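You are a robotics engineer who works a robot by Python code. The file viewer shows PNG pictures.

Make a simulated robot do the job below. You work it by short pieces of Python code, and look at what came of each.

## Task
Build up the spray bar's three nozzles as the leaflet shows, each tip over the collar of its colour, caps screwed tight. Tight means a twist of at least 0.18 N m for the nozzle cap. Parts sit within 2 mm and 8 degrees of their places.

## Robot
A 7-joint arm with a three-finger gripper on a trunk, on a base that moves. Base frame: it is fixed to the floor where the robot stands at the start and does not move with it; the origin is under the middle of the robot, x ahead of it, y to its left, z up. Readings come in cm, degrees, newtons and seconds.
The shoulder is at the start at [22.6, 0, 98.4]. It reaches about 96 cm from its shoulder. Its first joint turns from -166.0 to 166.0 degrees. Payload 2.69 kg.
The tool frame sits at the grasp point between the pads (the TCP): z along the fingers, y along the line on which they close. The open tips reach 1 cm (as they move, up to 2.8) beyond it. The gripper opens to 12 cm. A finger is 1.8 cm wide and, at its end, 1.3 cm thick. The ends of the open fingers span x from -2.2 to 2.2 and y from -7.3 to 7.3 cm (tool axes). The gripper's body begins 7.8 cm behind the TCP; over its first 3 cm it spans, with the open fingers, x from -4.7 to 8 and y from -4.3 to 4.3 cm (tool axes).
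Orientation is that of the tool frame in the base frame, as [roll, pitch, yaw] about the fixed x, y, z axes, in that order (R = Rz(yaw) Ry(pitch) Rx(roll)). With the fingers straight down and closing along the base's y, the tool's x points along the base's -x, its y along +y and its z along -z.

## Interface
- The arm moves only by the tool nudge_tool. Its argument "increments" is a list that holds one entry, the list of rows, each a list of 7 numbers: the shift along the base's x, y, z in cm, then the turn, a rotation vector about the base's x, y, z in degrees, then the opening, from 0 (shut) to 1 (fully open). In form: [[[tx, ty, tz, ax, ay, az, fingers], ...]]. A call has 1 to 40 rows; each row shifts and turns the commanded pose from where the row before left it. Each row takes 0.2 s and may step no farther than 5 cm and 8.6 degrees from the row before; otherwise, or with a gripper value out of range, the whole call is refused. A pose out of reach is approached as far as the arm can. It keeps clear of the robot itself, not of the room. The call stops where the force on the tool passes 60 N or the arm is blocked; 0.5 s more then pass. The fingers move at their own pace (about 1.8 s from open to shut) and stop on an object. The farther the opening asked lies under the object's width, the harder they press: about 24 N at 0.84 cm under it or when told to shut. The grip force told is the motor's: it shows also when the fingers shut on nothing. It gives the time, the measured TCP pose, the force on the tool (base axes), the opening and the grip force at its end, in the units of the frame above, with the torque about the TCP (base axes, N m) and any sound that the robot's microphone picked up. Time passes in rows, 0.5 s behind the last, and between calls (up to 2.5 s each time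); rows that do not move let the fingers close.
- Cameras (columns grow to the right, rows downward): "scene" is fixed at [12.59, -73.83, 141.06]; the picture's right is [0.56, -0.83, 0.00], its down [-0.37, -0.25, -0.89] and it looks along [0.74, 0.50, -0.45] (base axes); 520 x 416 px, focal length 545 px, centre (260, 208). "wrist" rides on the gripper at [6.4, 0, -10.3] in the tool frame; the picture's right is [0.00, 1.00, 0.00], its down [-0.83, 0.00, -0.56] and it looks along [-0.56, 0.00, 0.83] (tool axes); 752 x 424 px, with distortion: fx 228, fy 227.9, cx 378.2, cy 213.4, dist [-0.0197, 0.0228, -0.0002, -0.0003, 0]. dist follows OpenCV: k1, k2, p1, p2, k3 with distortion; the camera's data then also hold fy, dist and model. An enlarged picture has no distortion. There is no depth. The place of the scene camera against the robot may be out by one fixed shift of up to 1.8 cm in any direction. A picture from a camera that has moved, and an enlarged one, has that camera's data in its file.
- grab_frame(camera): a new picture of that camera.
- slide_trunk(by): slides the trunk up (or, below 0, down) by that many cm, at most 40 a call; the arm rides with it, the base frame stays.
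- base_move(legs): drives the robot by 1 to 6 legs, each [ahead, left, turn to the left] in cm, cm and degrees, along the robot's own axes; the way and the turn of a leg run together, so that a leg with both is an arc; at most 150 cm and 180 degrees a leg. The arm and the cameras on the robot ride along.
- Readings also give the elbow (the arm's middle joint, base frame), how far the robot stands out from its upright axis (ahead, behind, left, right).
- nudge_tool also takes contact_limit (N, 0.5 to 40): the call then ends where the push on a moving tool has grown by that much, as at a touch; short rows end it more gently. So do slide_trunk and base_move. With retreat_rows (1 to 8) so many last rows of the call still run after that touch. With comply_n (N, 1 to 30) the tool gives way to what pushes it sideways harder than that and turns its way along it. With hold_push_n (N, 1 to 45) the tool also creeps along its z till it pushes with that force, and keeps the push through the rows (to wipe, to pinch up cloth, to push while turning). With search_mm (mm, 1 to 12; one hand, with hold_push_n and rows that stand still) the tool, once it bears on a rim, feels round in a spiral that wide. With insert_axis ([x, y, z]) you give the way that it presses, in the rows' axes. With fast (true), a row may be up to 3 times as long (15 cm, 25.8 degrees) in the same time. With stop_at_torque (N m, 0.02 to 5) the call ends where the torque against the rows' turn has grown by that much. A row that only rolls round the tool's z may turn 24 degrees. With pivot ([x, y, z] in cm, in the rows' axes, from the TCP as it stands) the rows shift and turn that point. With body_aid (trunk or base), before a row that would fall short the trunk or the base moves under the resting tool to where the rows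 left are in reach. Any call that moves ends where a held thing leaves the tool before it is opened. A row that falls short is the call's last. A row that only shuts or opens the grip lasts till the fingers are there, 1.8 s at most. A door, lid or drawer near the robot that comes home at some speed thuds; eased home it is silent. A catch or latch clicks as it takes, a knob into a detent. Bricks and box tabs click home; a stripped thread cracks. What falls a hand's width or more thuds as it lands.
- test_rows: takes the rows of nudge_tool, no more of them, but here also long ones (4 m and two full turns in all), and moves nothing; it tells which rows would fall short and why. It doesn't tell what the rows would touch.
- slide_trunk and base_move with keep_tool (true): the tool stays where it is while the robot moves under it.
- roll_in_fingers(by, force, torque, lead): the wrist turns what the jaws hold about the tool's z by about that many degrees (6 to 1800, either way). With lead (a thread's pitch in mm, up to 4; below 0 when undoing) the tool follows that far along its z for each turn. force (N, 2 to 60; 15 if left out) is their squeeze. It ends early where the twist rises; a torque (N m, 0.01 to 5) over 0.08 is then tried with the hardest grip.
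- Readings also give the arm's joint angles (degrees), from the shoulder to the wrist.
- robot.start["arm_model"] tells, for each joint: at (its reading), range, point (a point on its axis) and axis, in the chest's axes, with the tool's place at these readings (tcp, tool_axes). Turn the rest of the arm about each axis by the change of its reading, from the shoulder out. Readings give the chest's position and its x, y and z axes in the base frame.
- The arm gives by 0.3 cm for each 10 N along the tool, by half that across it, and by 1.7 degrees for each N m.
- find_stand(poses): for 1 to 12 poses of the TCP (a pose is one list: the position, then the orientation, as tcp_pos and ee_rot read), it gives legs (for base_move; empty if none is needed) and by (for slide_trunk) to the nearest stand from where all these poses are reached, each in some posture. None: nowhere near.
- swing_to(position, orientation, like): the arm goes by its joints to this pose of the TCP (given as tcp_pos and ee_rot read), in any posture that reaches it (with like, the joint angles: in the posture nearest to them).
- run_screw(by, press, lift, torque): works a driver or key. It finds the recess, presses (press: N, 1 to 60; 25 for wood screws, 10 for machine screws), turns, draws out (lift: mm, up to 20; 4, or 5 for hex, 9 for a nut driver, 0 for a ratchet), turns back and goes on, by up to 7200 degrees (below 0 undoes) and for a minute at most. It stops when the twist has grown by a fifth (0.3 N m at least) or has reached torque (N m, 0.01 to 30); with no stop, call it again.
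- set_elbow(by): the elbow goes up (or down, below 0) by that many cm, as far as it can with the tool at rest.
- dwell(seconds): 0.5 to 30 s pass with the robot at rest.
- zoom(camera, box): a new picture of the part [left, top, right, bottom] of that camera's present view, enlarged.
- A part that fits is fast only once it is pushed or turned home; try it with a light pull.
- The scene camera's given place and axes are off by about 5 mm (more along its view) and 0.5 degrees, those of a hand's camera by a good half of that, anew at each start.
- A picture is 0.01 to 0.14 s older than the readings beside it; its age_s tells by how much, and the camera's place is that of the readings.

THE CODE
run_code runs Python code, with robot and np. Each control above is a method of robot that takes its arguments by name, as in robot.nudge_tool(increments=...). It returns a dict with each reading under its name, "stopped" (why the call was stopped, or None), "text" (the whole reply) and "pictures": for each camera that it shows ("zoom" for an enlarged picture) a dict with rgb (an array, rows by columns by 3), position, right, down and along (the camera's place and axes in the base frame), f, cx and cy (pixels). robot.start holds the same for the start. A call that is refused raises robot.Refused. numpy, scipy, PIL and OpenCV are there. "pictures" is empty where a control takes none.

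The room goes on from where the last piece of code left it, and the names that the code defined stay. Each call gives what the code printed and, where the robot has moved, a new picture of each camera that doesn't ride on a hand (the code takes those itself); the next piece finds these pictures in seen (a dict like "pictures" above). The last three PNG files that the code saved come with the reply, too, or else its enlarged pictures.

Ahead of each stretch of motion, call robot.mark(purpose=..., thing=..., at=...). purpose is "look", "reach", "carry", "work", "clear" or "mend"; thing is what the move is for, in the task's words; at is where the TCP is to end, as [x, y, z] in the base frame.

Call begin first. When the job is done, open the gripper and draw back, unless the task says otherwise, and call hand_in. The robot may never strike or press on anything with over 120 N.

Request:
begin()

```text
The code runs in /workdir/runs/start0.
time: 0.0
tcp_pos: [39.55, -26.66, 100.03]
ee_rot: [179.9, 0.0, -179.9]
force: [0.2, 0.2, 0.8]
torque: [-0.02, 0.01, 0.05]
opening: 12.01
grasp_force: 0.0
joint angles: [-13.8, 113.1, 57.4, 123.4, -127.8, -101.4, -120.3]
elbow: [54.72, 4.95, 114.15]
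trunk travel left (down, up): [-56.1, 5.2]
robot x, y, heading: [0.2, 0.58, -0.1]
stands out: [62.5, 30.6, 30.6, 34.8]
chest position: [12.54, 0.02, 98.3]
chest axes: [[1.0, 0.0, 0.0], [0.0, 1.0, 0.0], [0.0, 0.0, 1.0]]
at 0 s; pictures: scene
```

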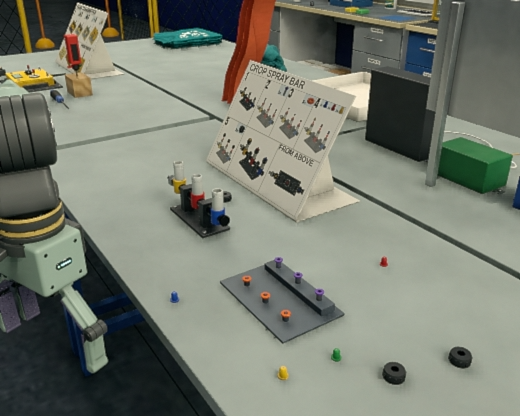

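```python
from PIL import Image
print(robot.start.keys())
print(robot.start['arm_model'])
p=robot.start['pictures']['scene']
print({k:v for k,v in p.items() if k!='rgb'})
def save(pic,name,scale=1):
    im=Image.fromarray(np.asarray(pic['rgb']).astype(np.uint8))
    if scale!=1: im=im.resize((int(im.width*scale),int(im.height*scale)),Image.LANCZOS)
    im.save(name); return im
r=robot.zoom(camera='scene',box=[200,50,370,220]); print(r['text']); z=r['pictures']['zoom']; print(z['rgb'].shape); save(z,'a.png')
r=robot.zoom(camera='scene',box=[155,150,250,245]); save(r['pictures']['zoom'],'b.png')
r=robot.zoom(camera='scene',box=[210,240,360,390]); save(r['pictures']['zoom'],'c.png')
```

```text
dict_keys(['stopped', 'text', 'time', 'tcp_pos', 'ee_rot', 'force', 'torque', 'opening', 'grasp_force', 'joint angles', 'elbow', 'trunk travel left (down, up)', 'robot x, y, heading', 'stands out', 'chest position', 'chest axes', 'pictures', 'arm_model'])
{'at': [-13.84, 113.1, 57.37, 123.37, -127.78, -101.44, -120.3], 'range': [[-164.0, 164.0], [-66.0, 124.0], [-147.0, 147.0], [2.0, 147.0], [-164.0, 164.0], [-115.0, 115.0], [-172.0, 172.0]], 'point': [[10.0, 0.0, 10.0], [10.0, 0.0, 0.0], [19.65, 2.38, 4.24], [42.14, 4.86, 15.87], [39.06, -5.93, 20.28], [26.96, -26.64, 25.13], [26.96, -26.64, 18.13]], 'axis': [[0.0, 0.0, -1.0], [0.2392, -0.971, 0.0], [0.8931, 0.22, 0.3923], [0.4498, -0.4445, -0.7747], [-0.4946, -0.8462, 0.1983], [-0.8633, 0.5047, 0.0001], [0.0, 0.0001, -1.0]], 'slides': [False, False, False, False, False, False, False], 'tcp': [26.96, -26.64, 1.59], 'tool_axes': [[-1.0, 0.0001, 0.0], [0.0001, 1.0, 0.0001], [0.0, 0.0001, -1.0]]}
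{'position': array([ 12.59, -73.83, 141.06]), 'right': array([ 0.5627, -0.8266,  0.    ]), 'down': array([-0.3738, -0.2545, -0.8919]), 'along': array([ 0.7373,  0.5019, -0.4522]), 'f': 544.7, 'cx': 260.0, 'cy': 208.0, 'age_s': 0.119}
2.45 times; it has an f, cx and cy of its own
(416, 520, 3)
at 0 s; pictures: a.png, b.png, c.png
```

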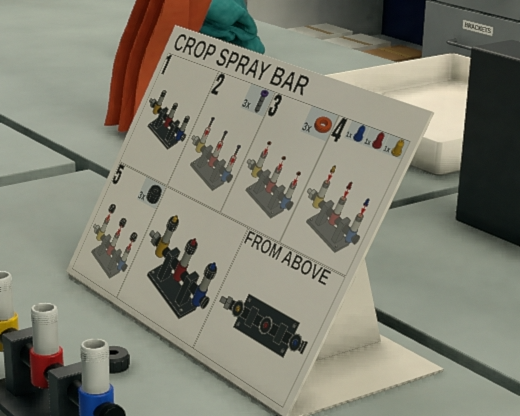

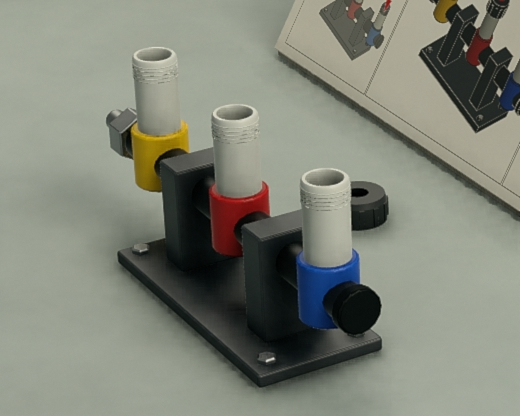

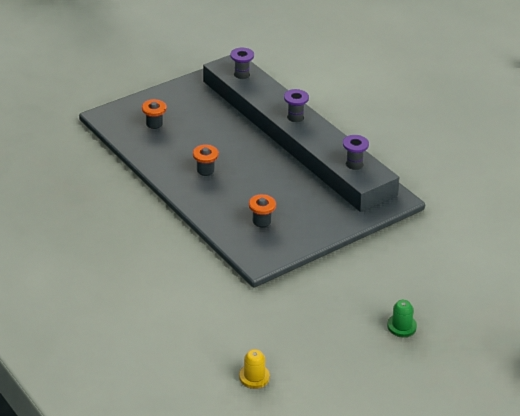

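```python
r=robot.zoom(camera='scene',box=[235,65,305,140]); save(r['pictures']['zoom'],'a.png',2)
r=robot.zoom(camera='scene',box=[280,80,350,155]); save(r['pictures']['zoom'],'b.png',2)
r=robot.zoom(camera='scene',box=[208,112,305,200]); save(r['pictures']['zoom'],'c.png',2)
```

```text
at 0 s; pictures: a.png, b.png, c.png
```

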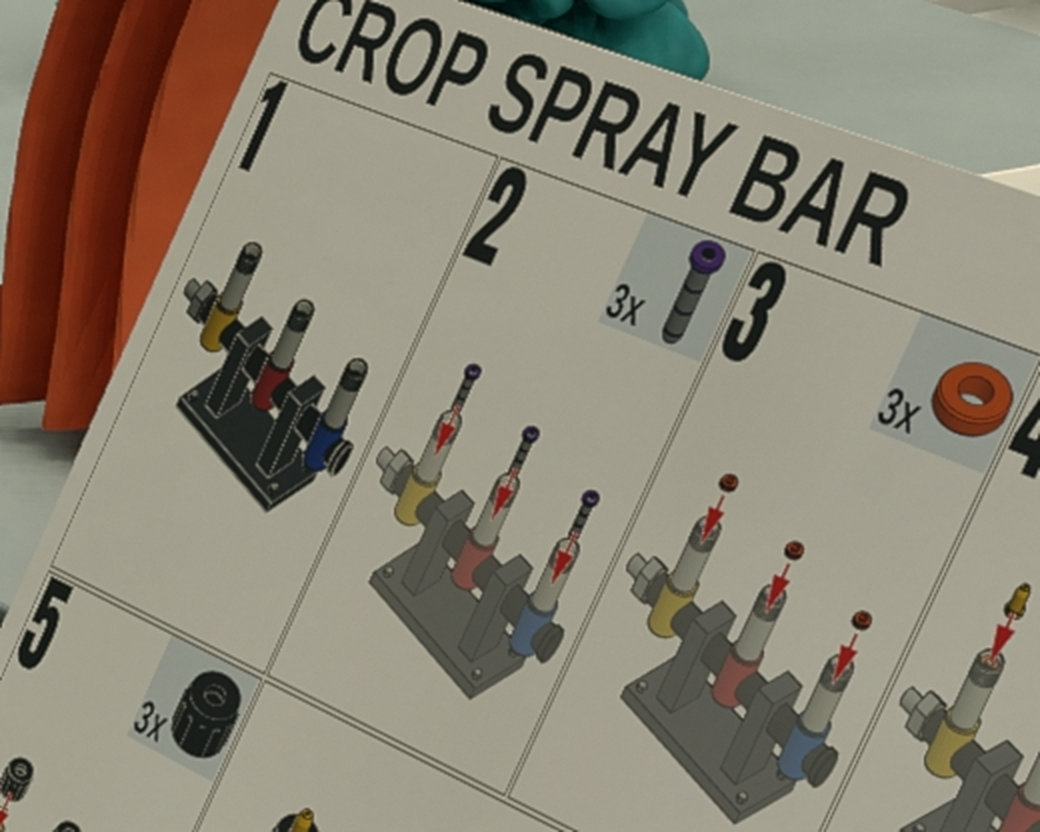

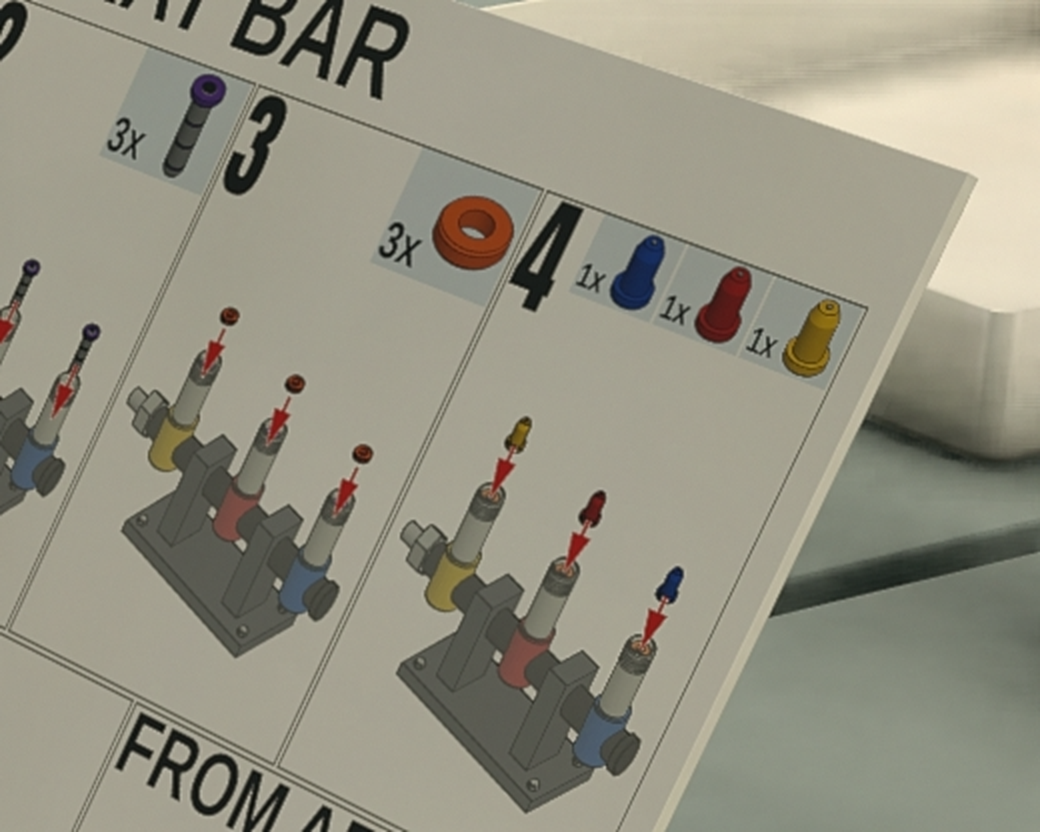

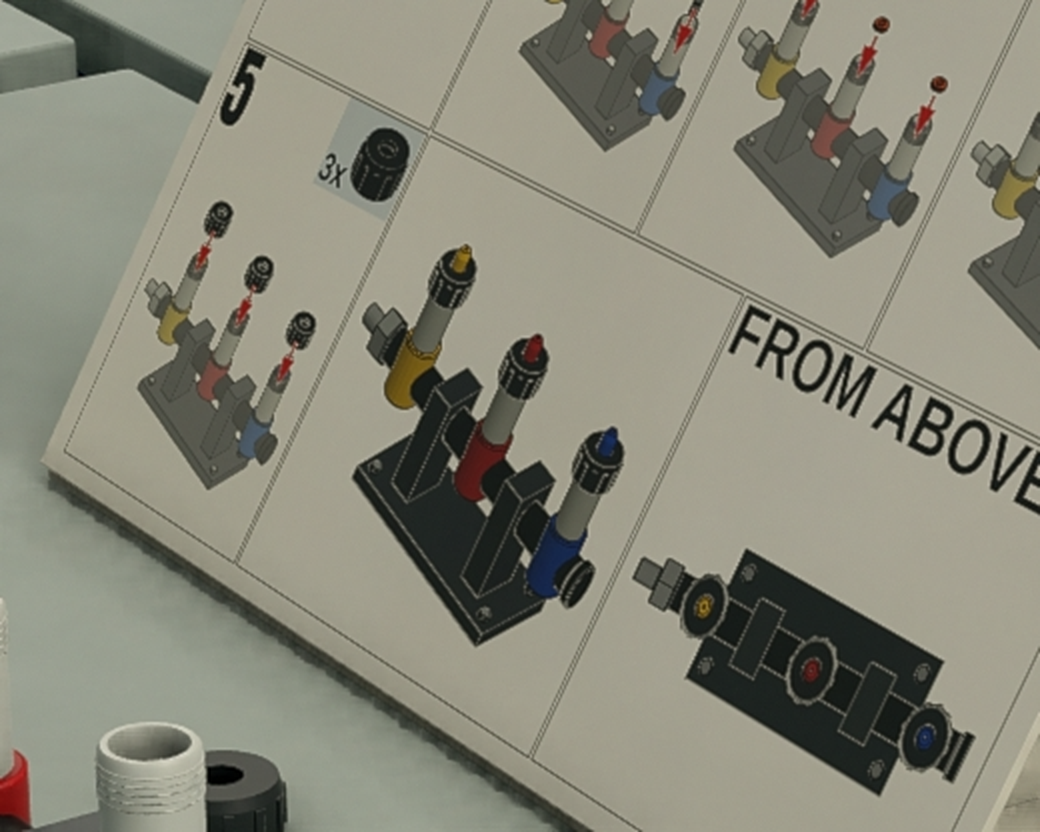

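```python
r=robot.zoom(camera='scene',box=[235,245,335,325]); save(r['pictures']['zoom'],'a.png',2)
r=robot.zoom(camera='scene',box=[370,320,480,400]); save(r['pictures']['zoom'],'b.png',2)
r=robot.grab_frame(camera='wrist'); save(r['pictures']['wrist'],'c.png',1.5)
print({k:v for k,v in r['pictures']['wrist'].items() if k!='rgb'})
```

```text
{'position': array([ 33.17, -26.82, 110.28]), 'right': array([-3.e-03,  1.e+00, -3.e-04]), 'down': array([0.8313, 0.0027, 0.5557]), 'along': array([ 0.5557,  0.0013, -0.8314]), 'f': 228.0, 'cx': 378.2, 'cy': 213.4, 'fy': 227.9, 'dist': array([-0.0197,  0.0228, -0.0002, -0.0003,  0.    ]), 'model': 'radial', 'age_s': 0.115}
at 0 s; pictures: a.png, b.png, c.png
```

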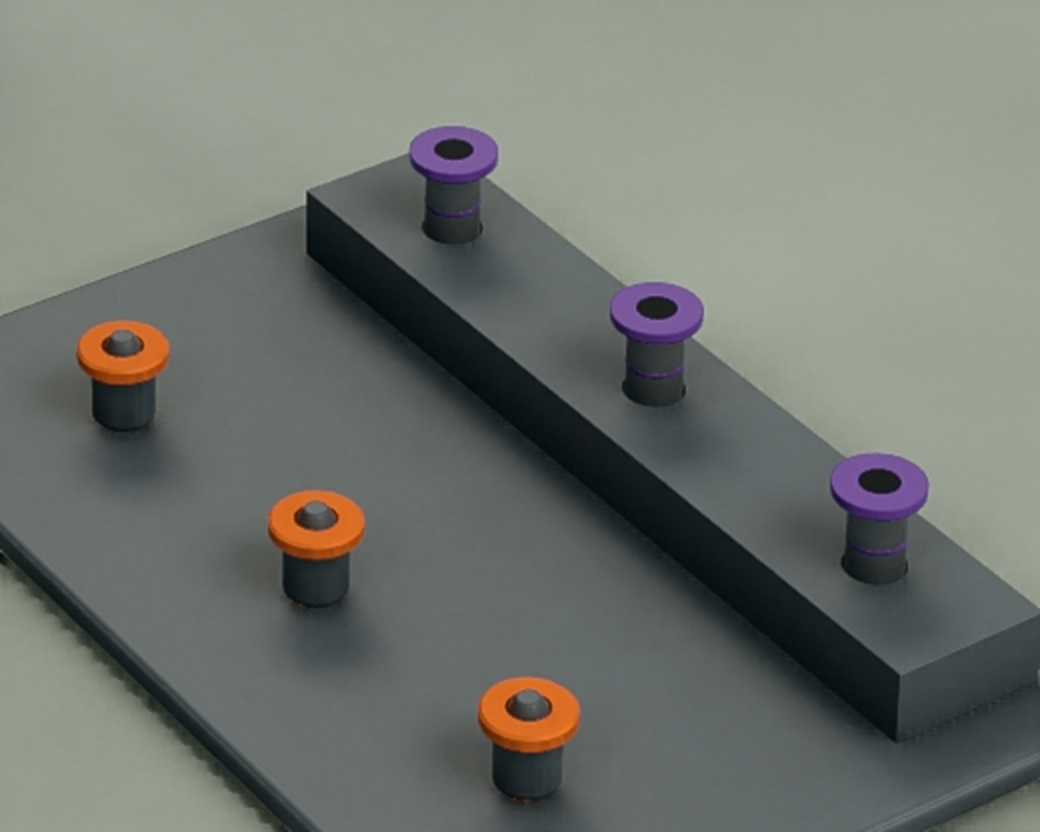

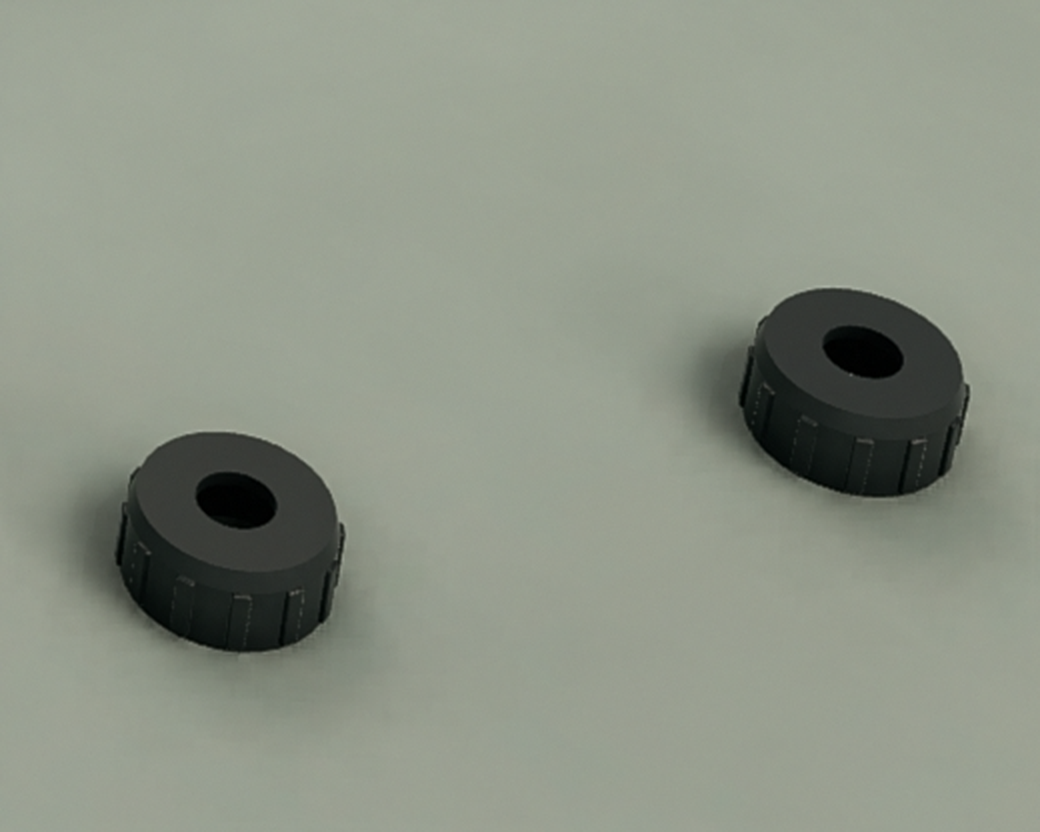

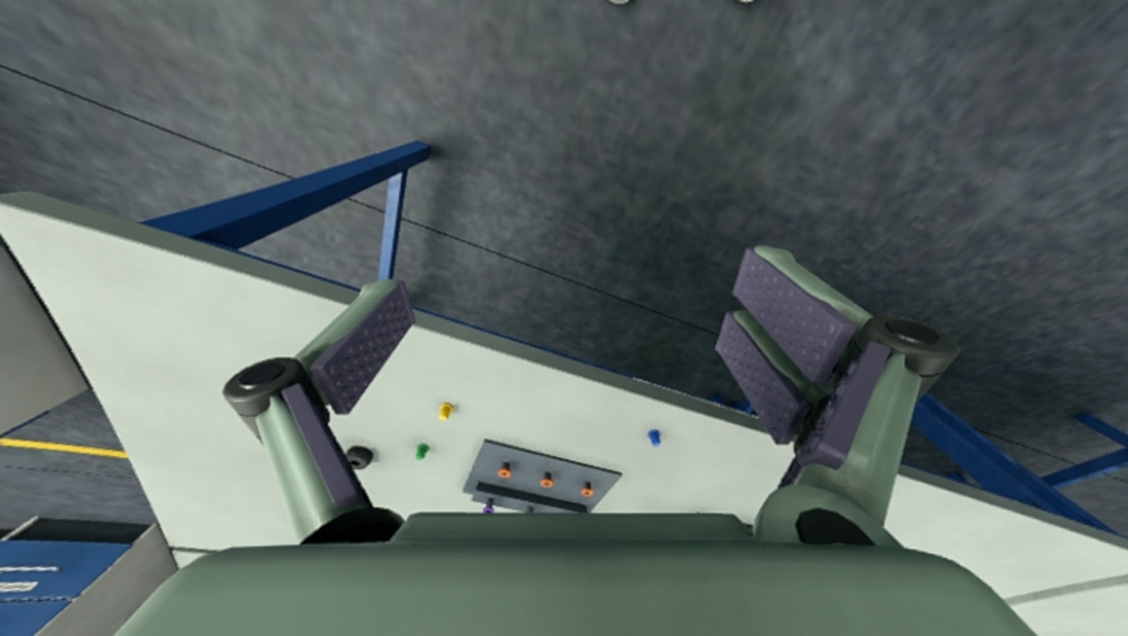

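```python
import cv2
from scipy.spatial.transform import Rotation as Rot
def ray(pic,u,v):
    f=pic['f']; fy=pic.get('fy',f)
    x=(u-pic['cx'])/f; y=(v-pic['cy'])/fy
    if 'dist' in pic and pic['dist'] is not None:
        K=np.array([[f,0,pic['cx']],[0,fy,pic['cy']],[0,0,1.]])
        x,y=cv2.undistortPoints(np.array([[[u,v]]],float),K,np.array(pic['dist']))[0,0]
    d=x*np.array(pic['right'])+y*np.array(pic['down'])+np.array(pic['along'])
    return np.array(pic['position'],float),d/np.linalg.norm(d)
def proj(pic,P):
    P=np.atleast_2d(P)-np.array(pic['position'])
    x=P@pic['right'];y=P@pic['down'];z=P@pic['along']
    x=x/z;y=y/z
    if 'dist' in pic and pic['dist'] is not None:
        k1,k2,p1,p2,k3=pic['dist']; r2=x*x+y*y; s=1+k1*r2+k2*r2**2+k3*r2**3
        x,y=x*s+2*p1*x*y+p2*(r2+2*x*x), y*s+p1*(r2+2*y*y)+2*p2*x*y
    return np.stack([x*pic['f']+pic['cx'],y*pic.get('fy',pic['f'])+pic['cy']],-1).squeeze()
def onz(pic,u,v,z):
    o,d=ray(pic,u,v); return o+d*(z-o[2])/d[2]
def tri(rays):
    A=np.zeros((3,3));b=np.zeros(3)
    for o,d in rays:
        M=np.eye(3)-np.outer(d,d);A+=M;b+=M@o
    P=np.linalg.solve(A,b)
    return P,[np.linalg.norm(np.cross(P-o,d)) for o,d in rays]
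def zoom(cam,box):
    return robot.zoom(camera=cam,box=[float(b) for b in box])['pictures']['zoom']
w0=zoom('wrist',[280,255,450,350]); save(w0,'a.png',1.5); print({k:v for k,v in w0.items() if k!='rgb'}, w0['rgb'].shape)
s0=zoom('scene',[160,235,360,395]); save(s0,'b.png',2); print({k:v for k,v in s0.items() if k!='rgb'})
```

```text
{'position': array([ 33.17, -26.82, 110.28]), 'right': array([-3.e-03,  1.e+00, -3.e-04]), 'down': array([0.8313, 0.0027, 0.5557]), 'along': array([ 0.5557,  0.0013, -0.8314]), 'f': 1002.9, 'cx': 434.0, 'cy': -183.3, 'age_s': 0.115} (421, 752, 3)
{'position': array([ 12.59, -73.83, 141.06]), 'right': array([ 0.5627, -0.8266,  0.    ]), 'down': array([-0.3738, -0.2545, -0.8919]), 'along': array([ 0.7373,  0.5019, -0.4522]), 'f': 1416.3, 'cx': 260.0, 'cy': -70.2, 'age_s': 0.119}
at 0 s; pictures: a.png, b.png
```

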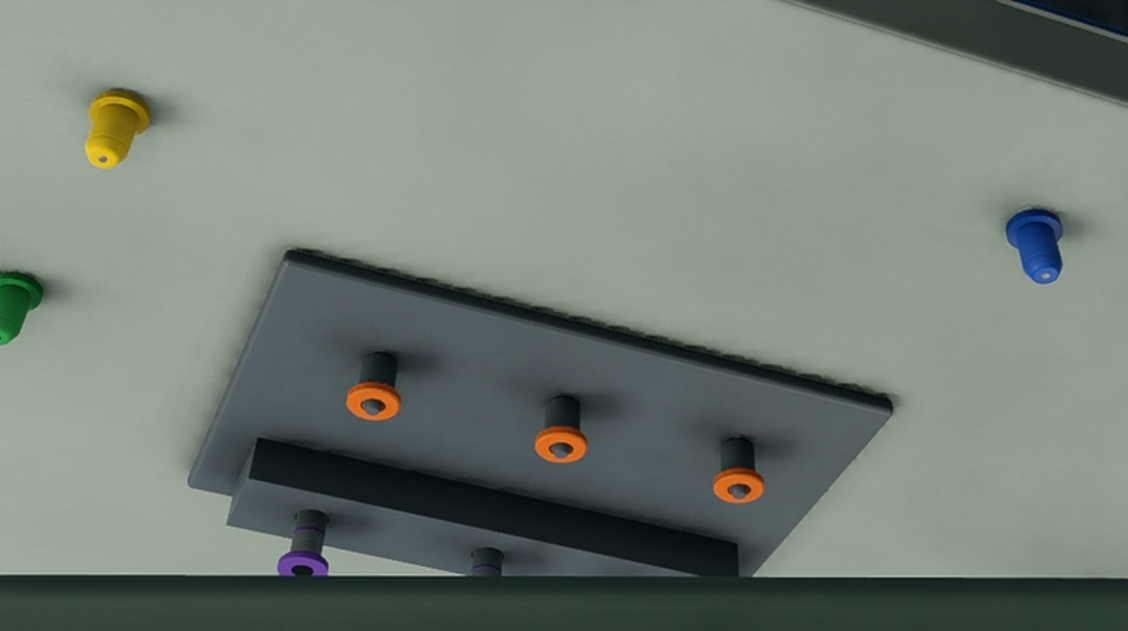

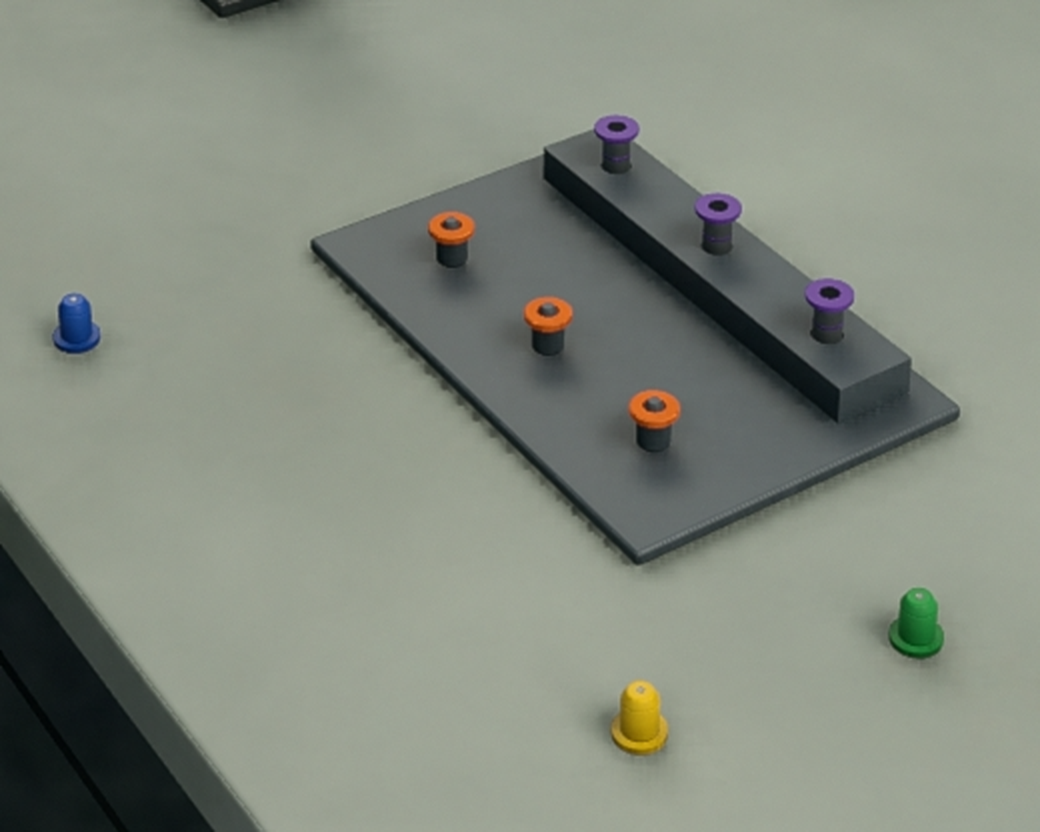

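```python
pairs={'yellow':((103,159),(640,690)),'blue':((1045,275),(73,299)),'seal_a':((371,408),(655,401)),'seal_b':((560,451),(548,307)),'seal_c':((739,492),(451,221)),
'trayA':((288,255),(638,557)),'trayB':((891,405),(312,242)),'trayC':((190,484),(958,409)),'blkA':((249,478),(840,390)),'blkC':((228,524),(910,359))}
for k,(a,b) in pairs.items():
    P,e=tri([ray(w0,a[0]/1.5,a[1]/1.5),ray(s0,b[0]/2,b[1]/2)]); print(k,P.round(2),np.round(e,2))
sc=robot.start['pictures']['scene']
```

```text
yellow [ 65.93 -41.72  82.67] [0.02 0.02]
blue [ 71.01 -15.18  82.62] [0.02 0.02]
seal_a [ 76.9 -35.4  83.2] [0.04 0.04]
seal_b [ 79.28 -29.6   83.18] [0.03 0.03]
seal_c [ 81.69 -23.78  83.16] [0.03 0.03]
trayA [ 72.14 -37.77  81.17] [0.05 0.05]
trayB [ 80.02 -18.65  81.16] [0.07 0.07]
trayC [ 84.46 -42.79  81.31] [0.01 0.01]
blkA [ 81.28 -39.92  82.89] [0.02 0.02]
blkC [ 84.12 -41.05  82.88] [0.03 0.03]
at 0 s; pictures: none, as the robot has not moved
```

```python
for k,(u,v) in {'st1':(616,166),'st2':(716,246),'st3':(827,335)}.items():
    print(k,onz(s0,u/2,v/2,82.88).round(2))
for k,(u,v),(u2,v2) in [('st1',(616,166),(617,127)),('st2',(716,246),(718,206)),('st3',(827,335),(829,293))]:
    P=onz(s0,u/2,v/2,82.88); o,d=ray(s0,u2/2,v2/2); print(tri([(o,d),(P,np.array([0,0,1.]))]))
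for k,(u,v) in {'yellow':(639,733),'blue':(76,337),'green':(916,637)}.items():
    print(k,onz(s0,u/2,v/2,80.9).round(2))
s1=zoom('scene',[160,155,245,240]); save(s1,'a.png',2)
s2=zoom('scene',[360,235,410,285]); save(s2,'b.png',1)
```

```text
st1 [ 88.51 -26.5   82.88]
st2 [ 86.12 -32.26  82.88]
st3 [ 83.69 -38.1   82.88]
(array([ 88.50868756, -26.50422403,  84.59940587]), [np.float64(0.005373510733872645), np.float64(0.005373510733868469)])
(array([ 86.1215012 , -32.27199679,  84.59220155]), [np.float64(0.008686565743916096), np.float64(0.008686565743917461)])
(array([ 83.68607527, -38.09583118,  84.62040218]), [np.float64(0.008794773040474494), np.float64(0.008794773040468018)])
yellow [ 66.01 -41.67  80.9 ]
blue [ 71.11 -15.06  80.9 ]
green [ 74.17 -46.51  80.9 ]
at 0 s; pictures: a.png, b.png
```

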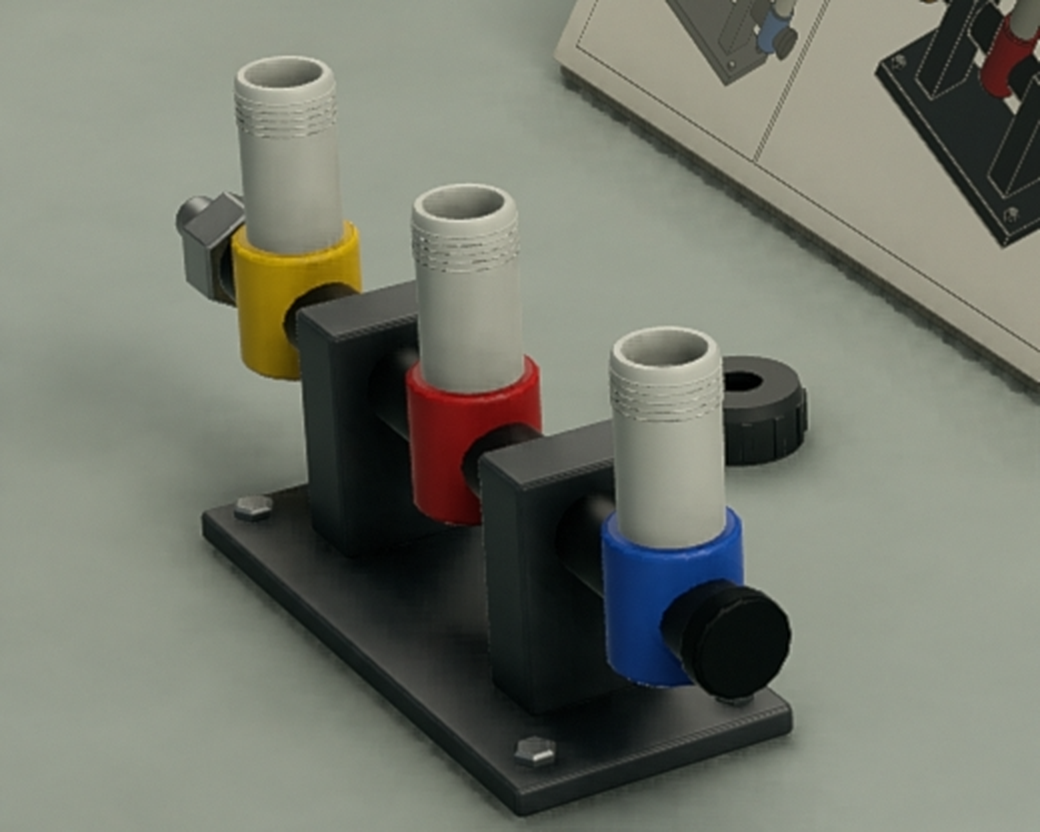

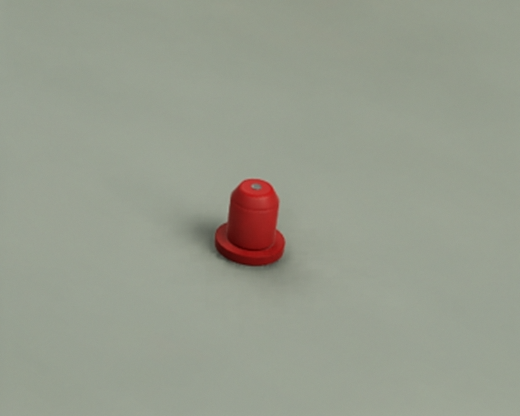

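```python
ZT=80.75
A=onz(s1,521/2,815/2,ZT);B=onz(s1,203/2,536/2,ZT);C=onz(s1,791/2,730/2,ZT)
print(A,B,C,np.linalg.norm(A-B),np.linalg.norm(C-A),(B-A)@(C-A))
ctr=(B+C)/2; ax=(B-A)/np.linalg.norm(B-A); print(ctr,ax,np.degrees(np.arctan2(ax[1],ax[0])))
P,e=tri([ray(s1,465/2,203/2),(ctr,np.array([0,0,1.]))]);print(P,e)
for k,(u,v) in {'Y':(284,74),'R':(465,203),'B':(665,348)}.items():
    Q=onz(s1,u/2,v/2,P[2]); print(k,Q.round(2), 'dist',(Q-s1['position'])@s1['along'], 'cm/px(2x)',(Q-s1['position'])@s1['along']/s1['f']/2)
print('red',onz(s2,256,186,82.65))
print('cap3',onz(s1,738/2,382/2,82.3))
print('cap1',onz(sc,394,369,82.3),'cap2',onz(sc,461,353.7,82.3))
for n,Pt,w in [('strainer',[86.1,-32.3,84.6],46.5),('seal',[79.3,-29.6,83],49),('tipflange',[66,-41.7,81],56),('tipbody',[66,-41.7,81.5],40),('strbody',[86.1,-32.3,84],30)]:
    print(n,(np.array(Pt)-s0['position'])@s0['along']/s0['f']/2*w)
print(robot.find_stand(poses=[[86,-32,85,180,0,180],[66,-42,82,180,0,180],[90,5,93,180,0,180],[80,-55,82,180,0,180]])['text'])
```

```text
[91.59182861 -4.73228017 80.75      ] [97.83802423 10.65147958 80.75      ] [98.15760013 -7.39310293 80.75      ] 16.60346420953001 7.084443047578754 0.07763514710351183
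[97.99781218  1.62918832 80.75      ] [0.37619834 0.92653916 0.        ] 67.90160327167044
[98.01704735  1.60739477 91.90530032] [np.float64(0.029068035453679957), np.float64(0.029068035453679995)]
Y [101.61  10.34  91.91] dist 130.10783544318002 cm/px(2x) 0.02440040423149545
R [98.04  1.59 91.91] dist 123.0783895484301 cm/px(2x) 0.023082102987215428
B [94.41 -7.13 91.91] dist 116.03188875463059 cm/px(2x) 0.021760603269688043
red [103.77285738 -42.06090127  82.65      ]
cap3 [109.83541741   3.07359476  82.3       ]
cap1 [ 75.40659992 -55.4977319   82.3       ] cap2 [ 84.46558189 -62.87366516  82.3       ]
strainer 1.651024836898962
seal 1.6890184099413965
tipflange 1.634259984466568
tipbody 1.1641357339546707
strbody 1.0680508578690955
legs: [[22.5, -15.0, 0.0]]
by: 0.0
at 0 s; pictures: scene
```

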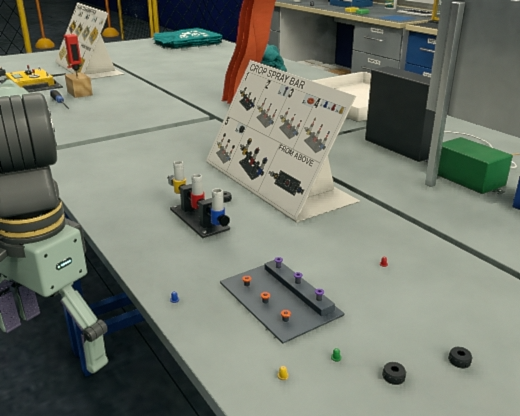

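```python
n=np.array([ax[1],-ax[0],0])
for (u,v) in [(63,214),(140,310),(225,414)]:
    P=onz(sc,u,v,ZT); print(P.round(1),(P@n).round(1))
for (u,v) in [(206,161),(297,221),(360,200)]:
    P=onz(sc,u,v,ZT); print('leaflet',P.round(1),(P@n).round(1),(P@ax).round(1))
print('cap3',np.array([109.8,3.1,0])@n,np.array([109.8,3.1,0])@ax)
yaw=-150
pts={'stA':[88.5,-26.5,87],'stC':[83.7,-38.1,87],'seA':[76.9,-35.4,85.5],'ytip':[66,-41.7,84],'btip':[71,-15.1,84],'rtip':[103.8,-42.1,84],'cap1':[75.4,-55.5,84],'cap2':[84.5,-62.9,84],'cap3':[109.8,3.1,84],'Y':[101.6,10.3,102],'B':[94.4,-7.1,95],'btipup':[71,-15.1,98]}
print(robot.find_stand(poses=[list(p)+[180,0,yaw] for p in pts.values()])['text'])
g=zoom('scene',[0,210,130,390]); save(g,'a.png',2)
```

```text
[81.7 30.3 80.8] 64.3
[ 65.5 -11.9  80.8] 65.2
[ 55.4 -38.8  80.8] 65.9
leaflet [127.3  23.5  80.8] 109.1 69.7
leaflet [110.2 -17.8  80.8] 108.8 25.0
leaflet [128.8 -25.2  80.8] 128.8 25.1
cap3 100.56778472223596 44.178848740794535
legs: [[30.0, -7.5, 0.0]]
by: -10.0
at 0 s; pictures: scene, a.png
```

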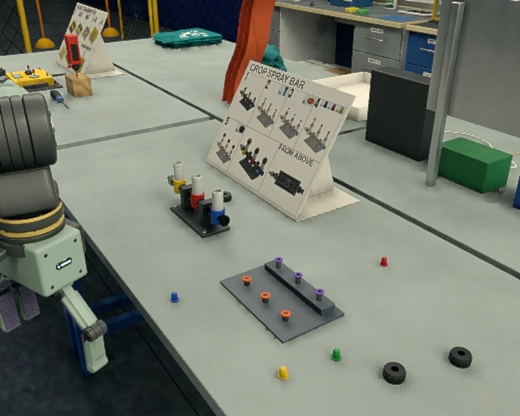

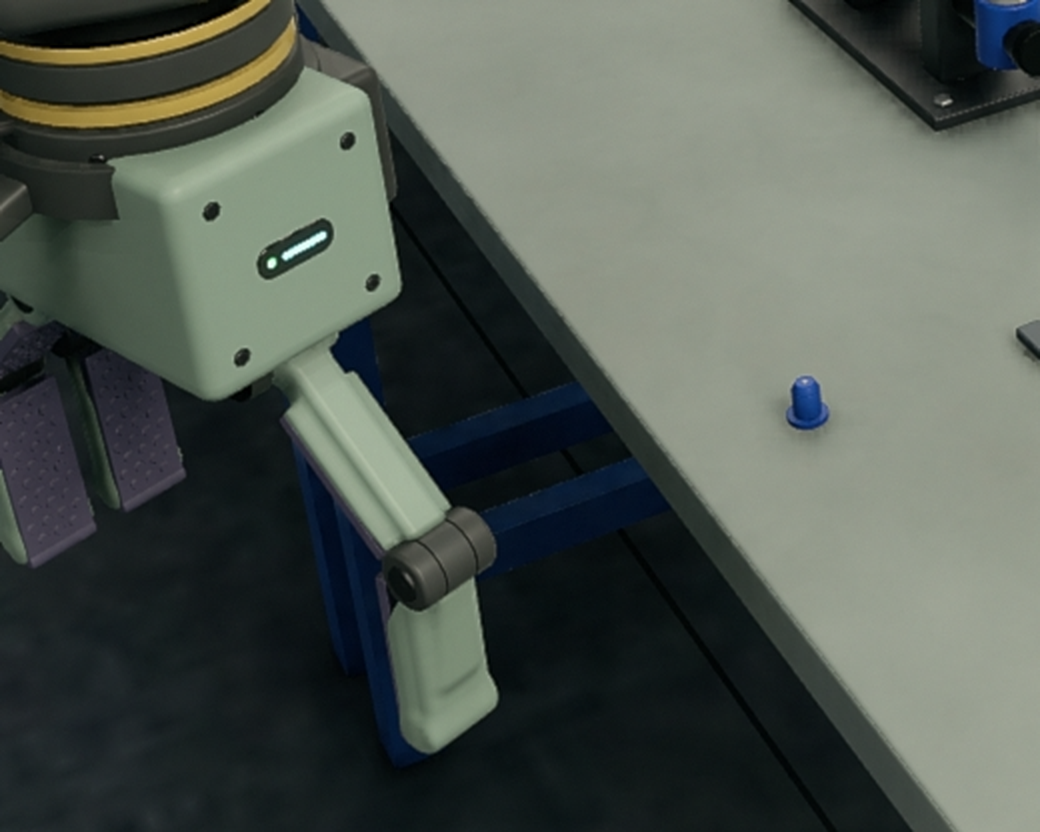

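```python
from scipy.optimize import least_squares
am=robot.start['arm_model']; q0=np.array(am['at']); PT=np.array(am['point']); AX=np.array(am['axis']); AX/=np.linalg.norm(AX,axis=1)[:,None]; RG=np.array(am['range'])
def fk(q):
    R=np.eye(3);t=np.zeros(3);pts=[]
    for i in range(7):
        pts.append(R@PT[i]+t)
        Ri=Rot.from_rotvec(AX[i]*np.radians(q[i]-q0[i])).as_matrix()
        t=t+R@(PT[i]-Ri@PT[i]); R=R@Ri
    return R@np.array(am['tcp'])+t, R@np.array(am['tool_axes']).T, pts
def ik(P,yaw,base,zc=98.3,qi=None):
    Rb=Rot.from_euler('z',base[2],degrees=True).as_matrix()
    c=np.array([base[0],base[1],zc])+Rb@np.array([12.5,0,0])
    p=Rb.T@(np.array(P)-c); Rt=Rb.T@Rot.from_euler('xyz',[180,0,yaw],degrees=True).as_matrix()
    mid=RG.mean(1);half=(RG[:,1]-RG[:,0])/2
    def f(q):
        a,R,_=fk(q); return np.r_[(a-p),30*Rot.from_matrix(R@Rt.T).as_rotvec(),0.05*((q-mid)/half)**6]
    s=least_squares(f,q0 if qi is None else qi,bounds=(RG[:,0],RG[:,1]))
    return s.x,np.linalg.norm(s.fun[:6]),Rb@fk(s.x)[2][3]+c
for nn,aa in [(25,12),(24,10)]:
    b=(n*nn+ax*aa); base=[b[0],b[1],-22]; print(base)
    for k,P in pts.items():
        q,e,el=ik(P,-150,base); print(k,q.round(0),round(e,2),el.round(0))
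w=robot.grab_frame(camera='wrist')['pictures']['wrist']
print('legs',onz(w,424/1.5,150/1.5,0), onz(sc,48,372,0))
```

```text
[np.float64(27.67785899219296), np.float64(1.7135114847246484), -22]
stA [ -54.  104.   81.  112. -107.  -93. -112.] 0.0 [ 80.   9. 108.]
stC [ -35.  104.   82.  107. -106.  -93. -125.] 0.0 [ 83.  -2. 108.]
seA [ -39.  104.   80.  121. -107.  -91. -135.] 0.0 [ 83.   0. 107.]
ytip [ -22.  105.   83.  124. -106.  -88. -154.] 0.0 [ 83. -10. 108.]
btip [ -81.  111.   74.  147. -116.  -81. -119.] 1.23 [ 69.  20. 112.]
rtip [ -19.  102.   95.   59. -103.  -92.  -91.] 0.0 [ 84. -12. 105.]
cap1 [  -6.  103.   90.   89. -103.  -91. -135.] 0.0 [ 81. -20. 106.]
cap2 [   8.  102.   96.   54. -103.  -92. -114.] 0.0 [ 77. -28. 105.]
cap3 [ -67.  102.   92.   71. -102.  -92.  -56.] 0.0 [ 76.  16. 106.]
Y [ -80.  115.   79.   73. -112. -107.  -50.] 0.0 [ 68.  19. 114.]
B [ -77.  109.   74.  103. -113. -100.  -83.] 0.0 [ 71.  19. 111.]
btipup [ -80.  110.   49.  136. -134. -100. -120.] 0.0 [ 68.  20. 113.]
[np.float64(25.998923160986305), np.float64(0.2366315049394192), -22]
stA [ -55.  104.   81.  110. -106.  -93. -108.] 0.0 [ 78.   8. 108.]
stC [ -38.  104.   82.  106. -106.  -93. -122.] 0.0 [ 81.  -2. 108.]
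seA [ -42.  103.   80.  120. -106.  -91. -132.] 0.0 [ 81.   1. 107.]
ytip [ -26.  104.   82.  125. -106.  -88. -151.] 0.0 [ 82.  -9. 108.]
btip [ -84.  105.   73.  147. -113.  -87. -117.] 0.37 [ 66.  21. 109.]
rtip [ -19.  102.   95.   56. -103.  -92.  -88.] 0.0 [ 82. -13. 105.]
cap1 [  -9.  103.   89.   90. -103.  -91. -133.] 0.0 [ 80. -20. 106.]
cap2 [   6.  102.   96.   55. -103.  -92. -113.] 0.0 [ 76. -28. 105.]
cap3 [ -65.  102.   94.   65. -102.  -92.  -52.] 0.0 [ 75.  13. 106.]
Y [ -78.  115.   81.   67. -111. -107.  -46.] 0.0 [ 68.  17. 114.]
B [ -77.  109.   76.  100. -112. -100.  -79.] 0.0 [ 69.  17. 111.]
btipup [ -83.  110.   51.  135. -132. -101. -115.] 0.0 [ 65.  19. 113.]
legs [ 47.27436805 -68.64532053   0.        ] [92.00188934 72.3685717   0.        ]
at 0 s; pictures: none, as the robot has not moved
```

```python
base=[22.6,-9.7,0]
for k,P in pts.items():
    q,e,el=ik(P,-145,base); print(k,q.round(0),round(e,2),el.round(0))
LOG=[]
def show(r):
    print({k:(np.round(r[k],2).tolist() if k!='stopped' else r[k]) for k in ['time','tcp_pos','ee_rot','force','torque','opening','grasp_force','stopped'] if k in r})
robot.mark(purpose='reach',thing='strainer',at=[62.1,-36.4,100])
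r=robot.base_move(legs=[[22.4,-10.0,0]]); print(r['text']); cur=r
w=robot.grab_frame(camera='wrist')['pictures']['wrist']; save(w,'a.png',1.5)
```

```text
stA [ -35.  104.   82.  108. -106.  -93. -110.] 0.0 [ 76.   7. 108.]
stC [ -18.  104.   83.  105. -106.  -93. -123.] 0.0 [ 79.  -2. 108.]
seA [ -23.  104.   81.  120. -106.  -91. -133.] 0.0 [ 79.   1. 107.]
ytip [  -8.  105.   82.  125. -107.  -88. -153.] 0.0 [ 80.  -8. 108.]
btip [ -64.  102.   73.  146. -110.  -90. -118.] 0.0 [ 64.  20. 107.]
rtip [   3.  102.   96.   53. -103.  -92.  -90.] 0.0 [ 80. -15. 105.]
cap1 [  10.  103.   89.   91. -103.  -91. -136.] 0.0 [ 79. -20. 106.]
cap2 [  25.  102.   96.   56. -103.  -92. -116.] 0.0 [ 76. -28. 105.]
cap3 [ -40.  102.   95.   57. -103.  -92.  -52.] 0.0 [ 74.  10. 105.]
Y [ -53.  115.   84.   60. -110. -107.  -47.] 0.0 [ 68.  14. 114.]
B [ -55.  110.   77.   96. -111. -100.  -81.] 0.0 [ 67.  16. 111.]
btipup [ -64.  110.   53.  133. -131. -101. -115.] 0.0 [ 62.  19. 113.]
time: 2.0
tcp_pos: [61.95, -36.62, 99.93]
ee_rot: [179.9, 0.0, -179.8]
force: [-0.1, -0.2, -0.3]
torque: [0.0, 0.01, 0.01]
opening: 12.01
grasp_force: 0.0
joint angles: [-13.8, 113.1, 57.4, 123.4, -127.8, -101.4, -120.3]
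elbow: [77.1, -4.9, 114.17]
trunk travel left (down, up): [-56.1, 5.2]
robot x, y, heading: [22.2, -9.95, 0.0]
stands out: [62.6, 30.6, 30.6, 34.8]
chest position: [35.02, -9.97, 98.33]
chest axes: [[1.0, 0.0012, -0.0003], [-0.0012, 1.0, 0.0], [0.0003, 0.0, 1.0]]
at 2 s; pictures: scene, a.png
```

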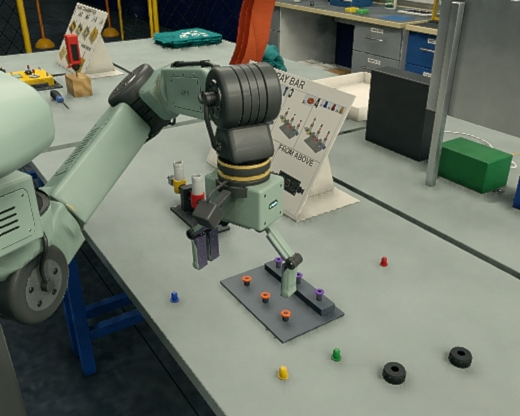

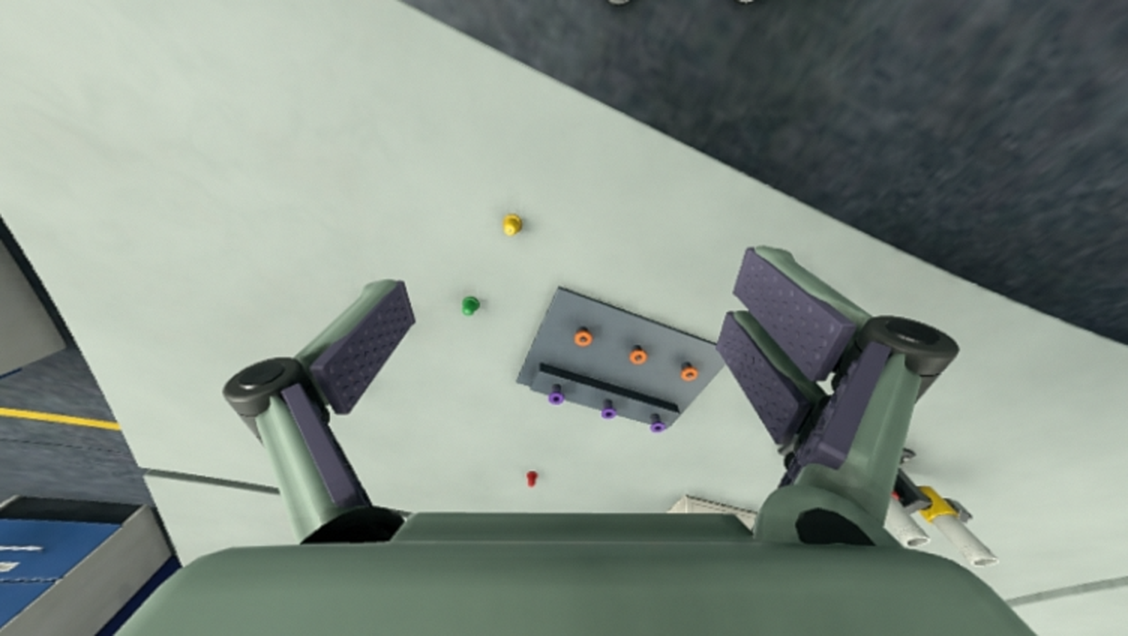

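```python
w1=zoom('wrist',[335,182,495,292]); save(w1,'a.png',1.5)
w1b=zoom('wrist',[295,135,405,225]); save(w1b,'b.png',1.5)
g1=zoom('scene',[180,215,320,305]); save(g1,'c.png',2)
```

```text
at 2 s; pictures: a.png, b.png, c.png
```

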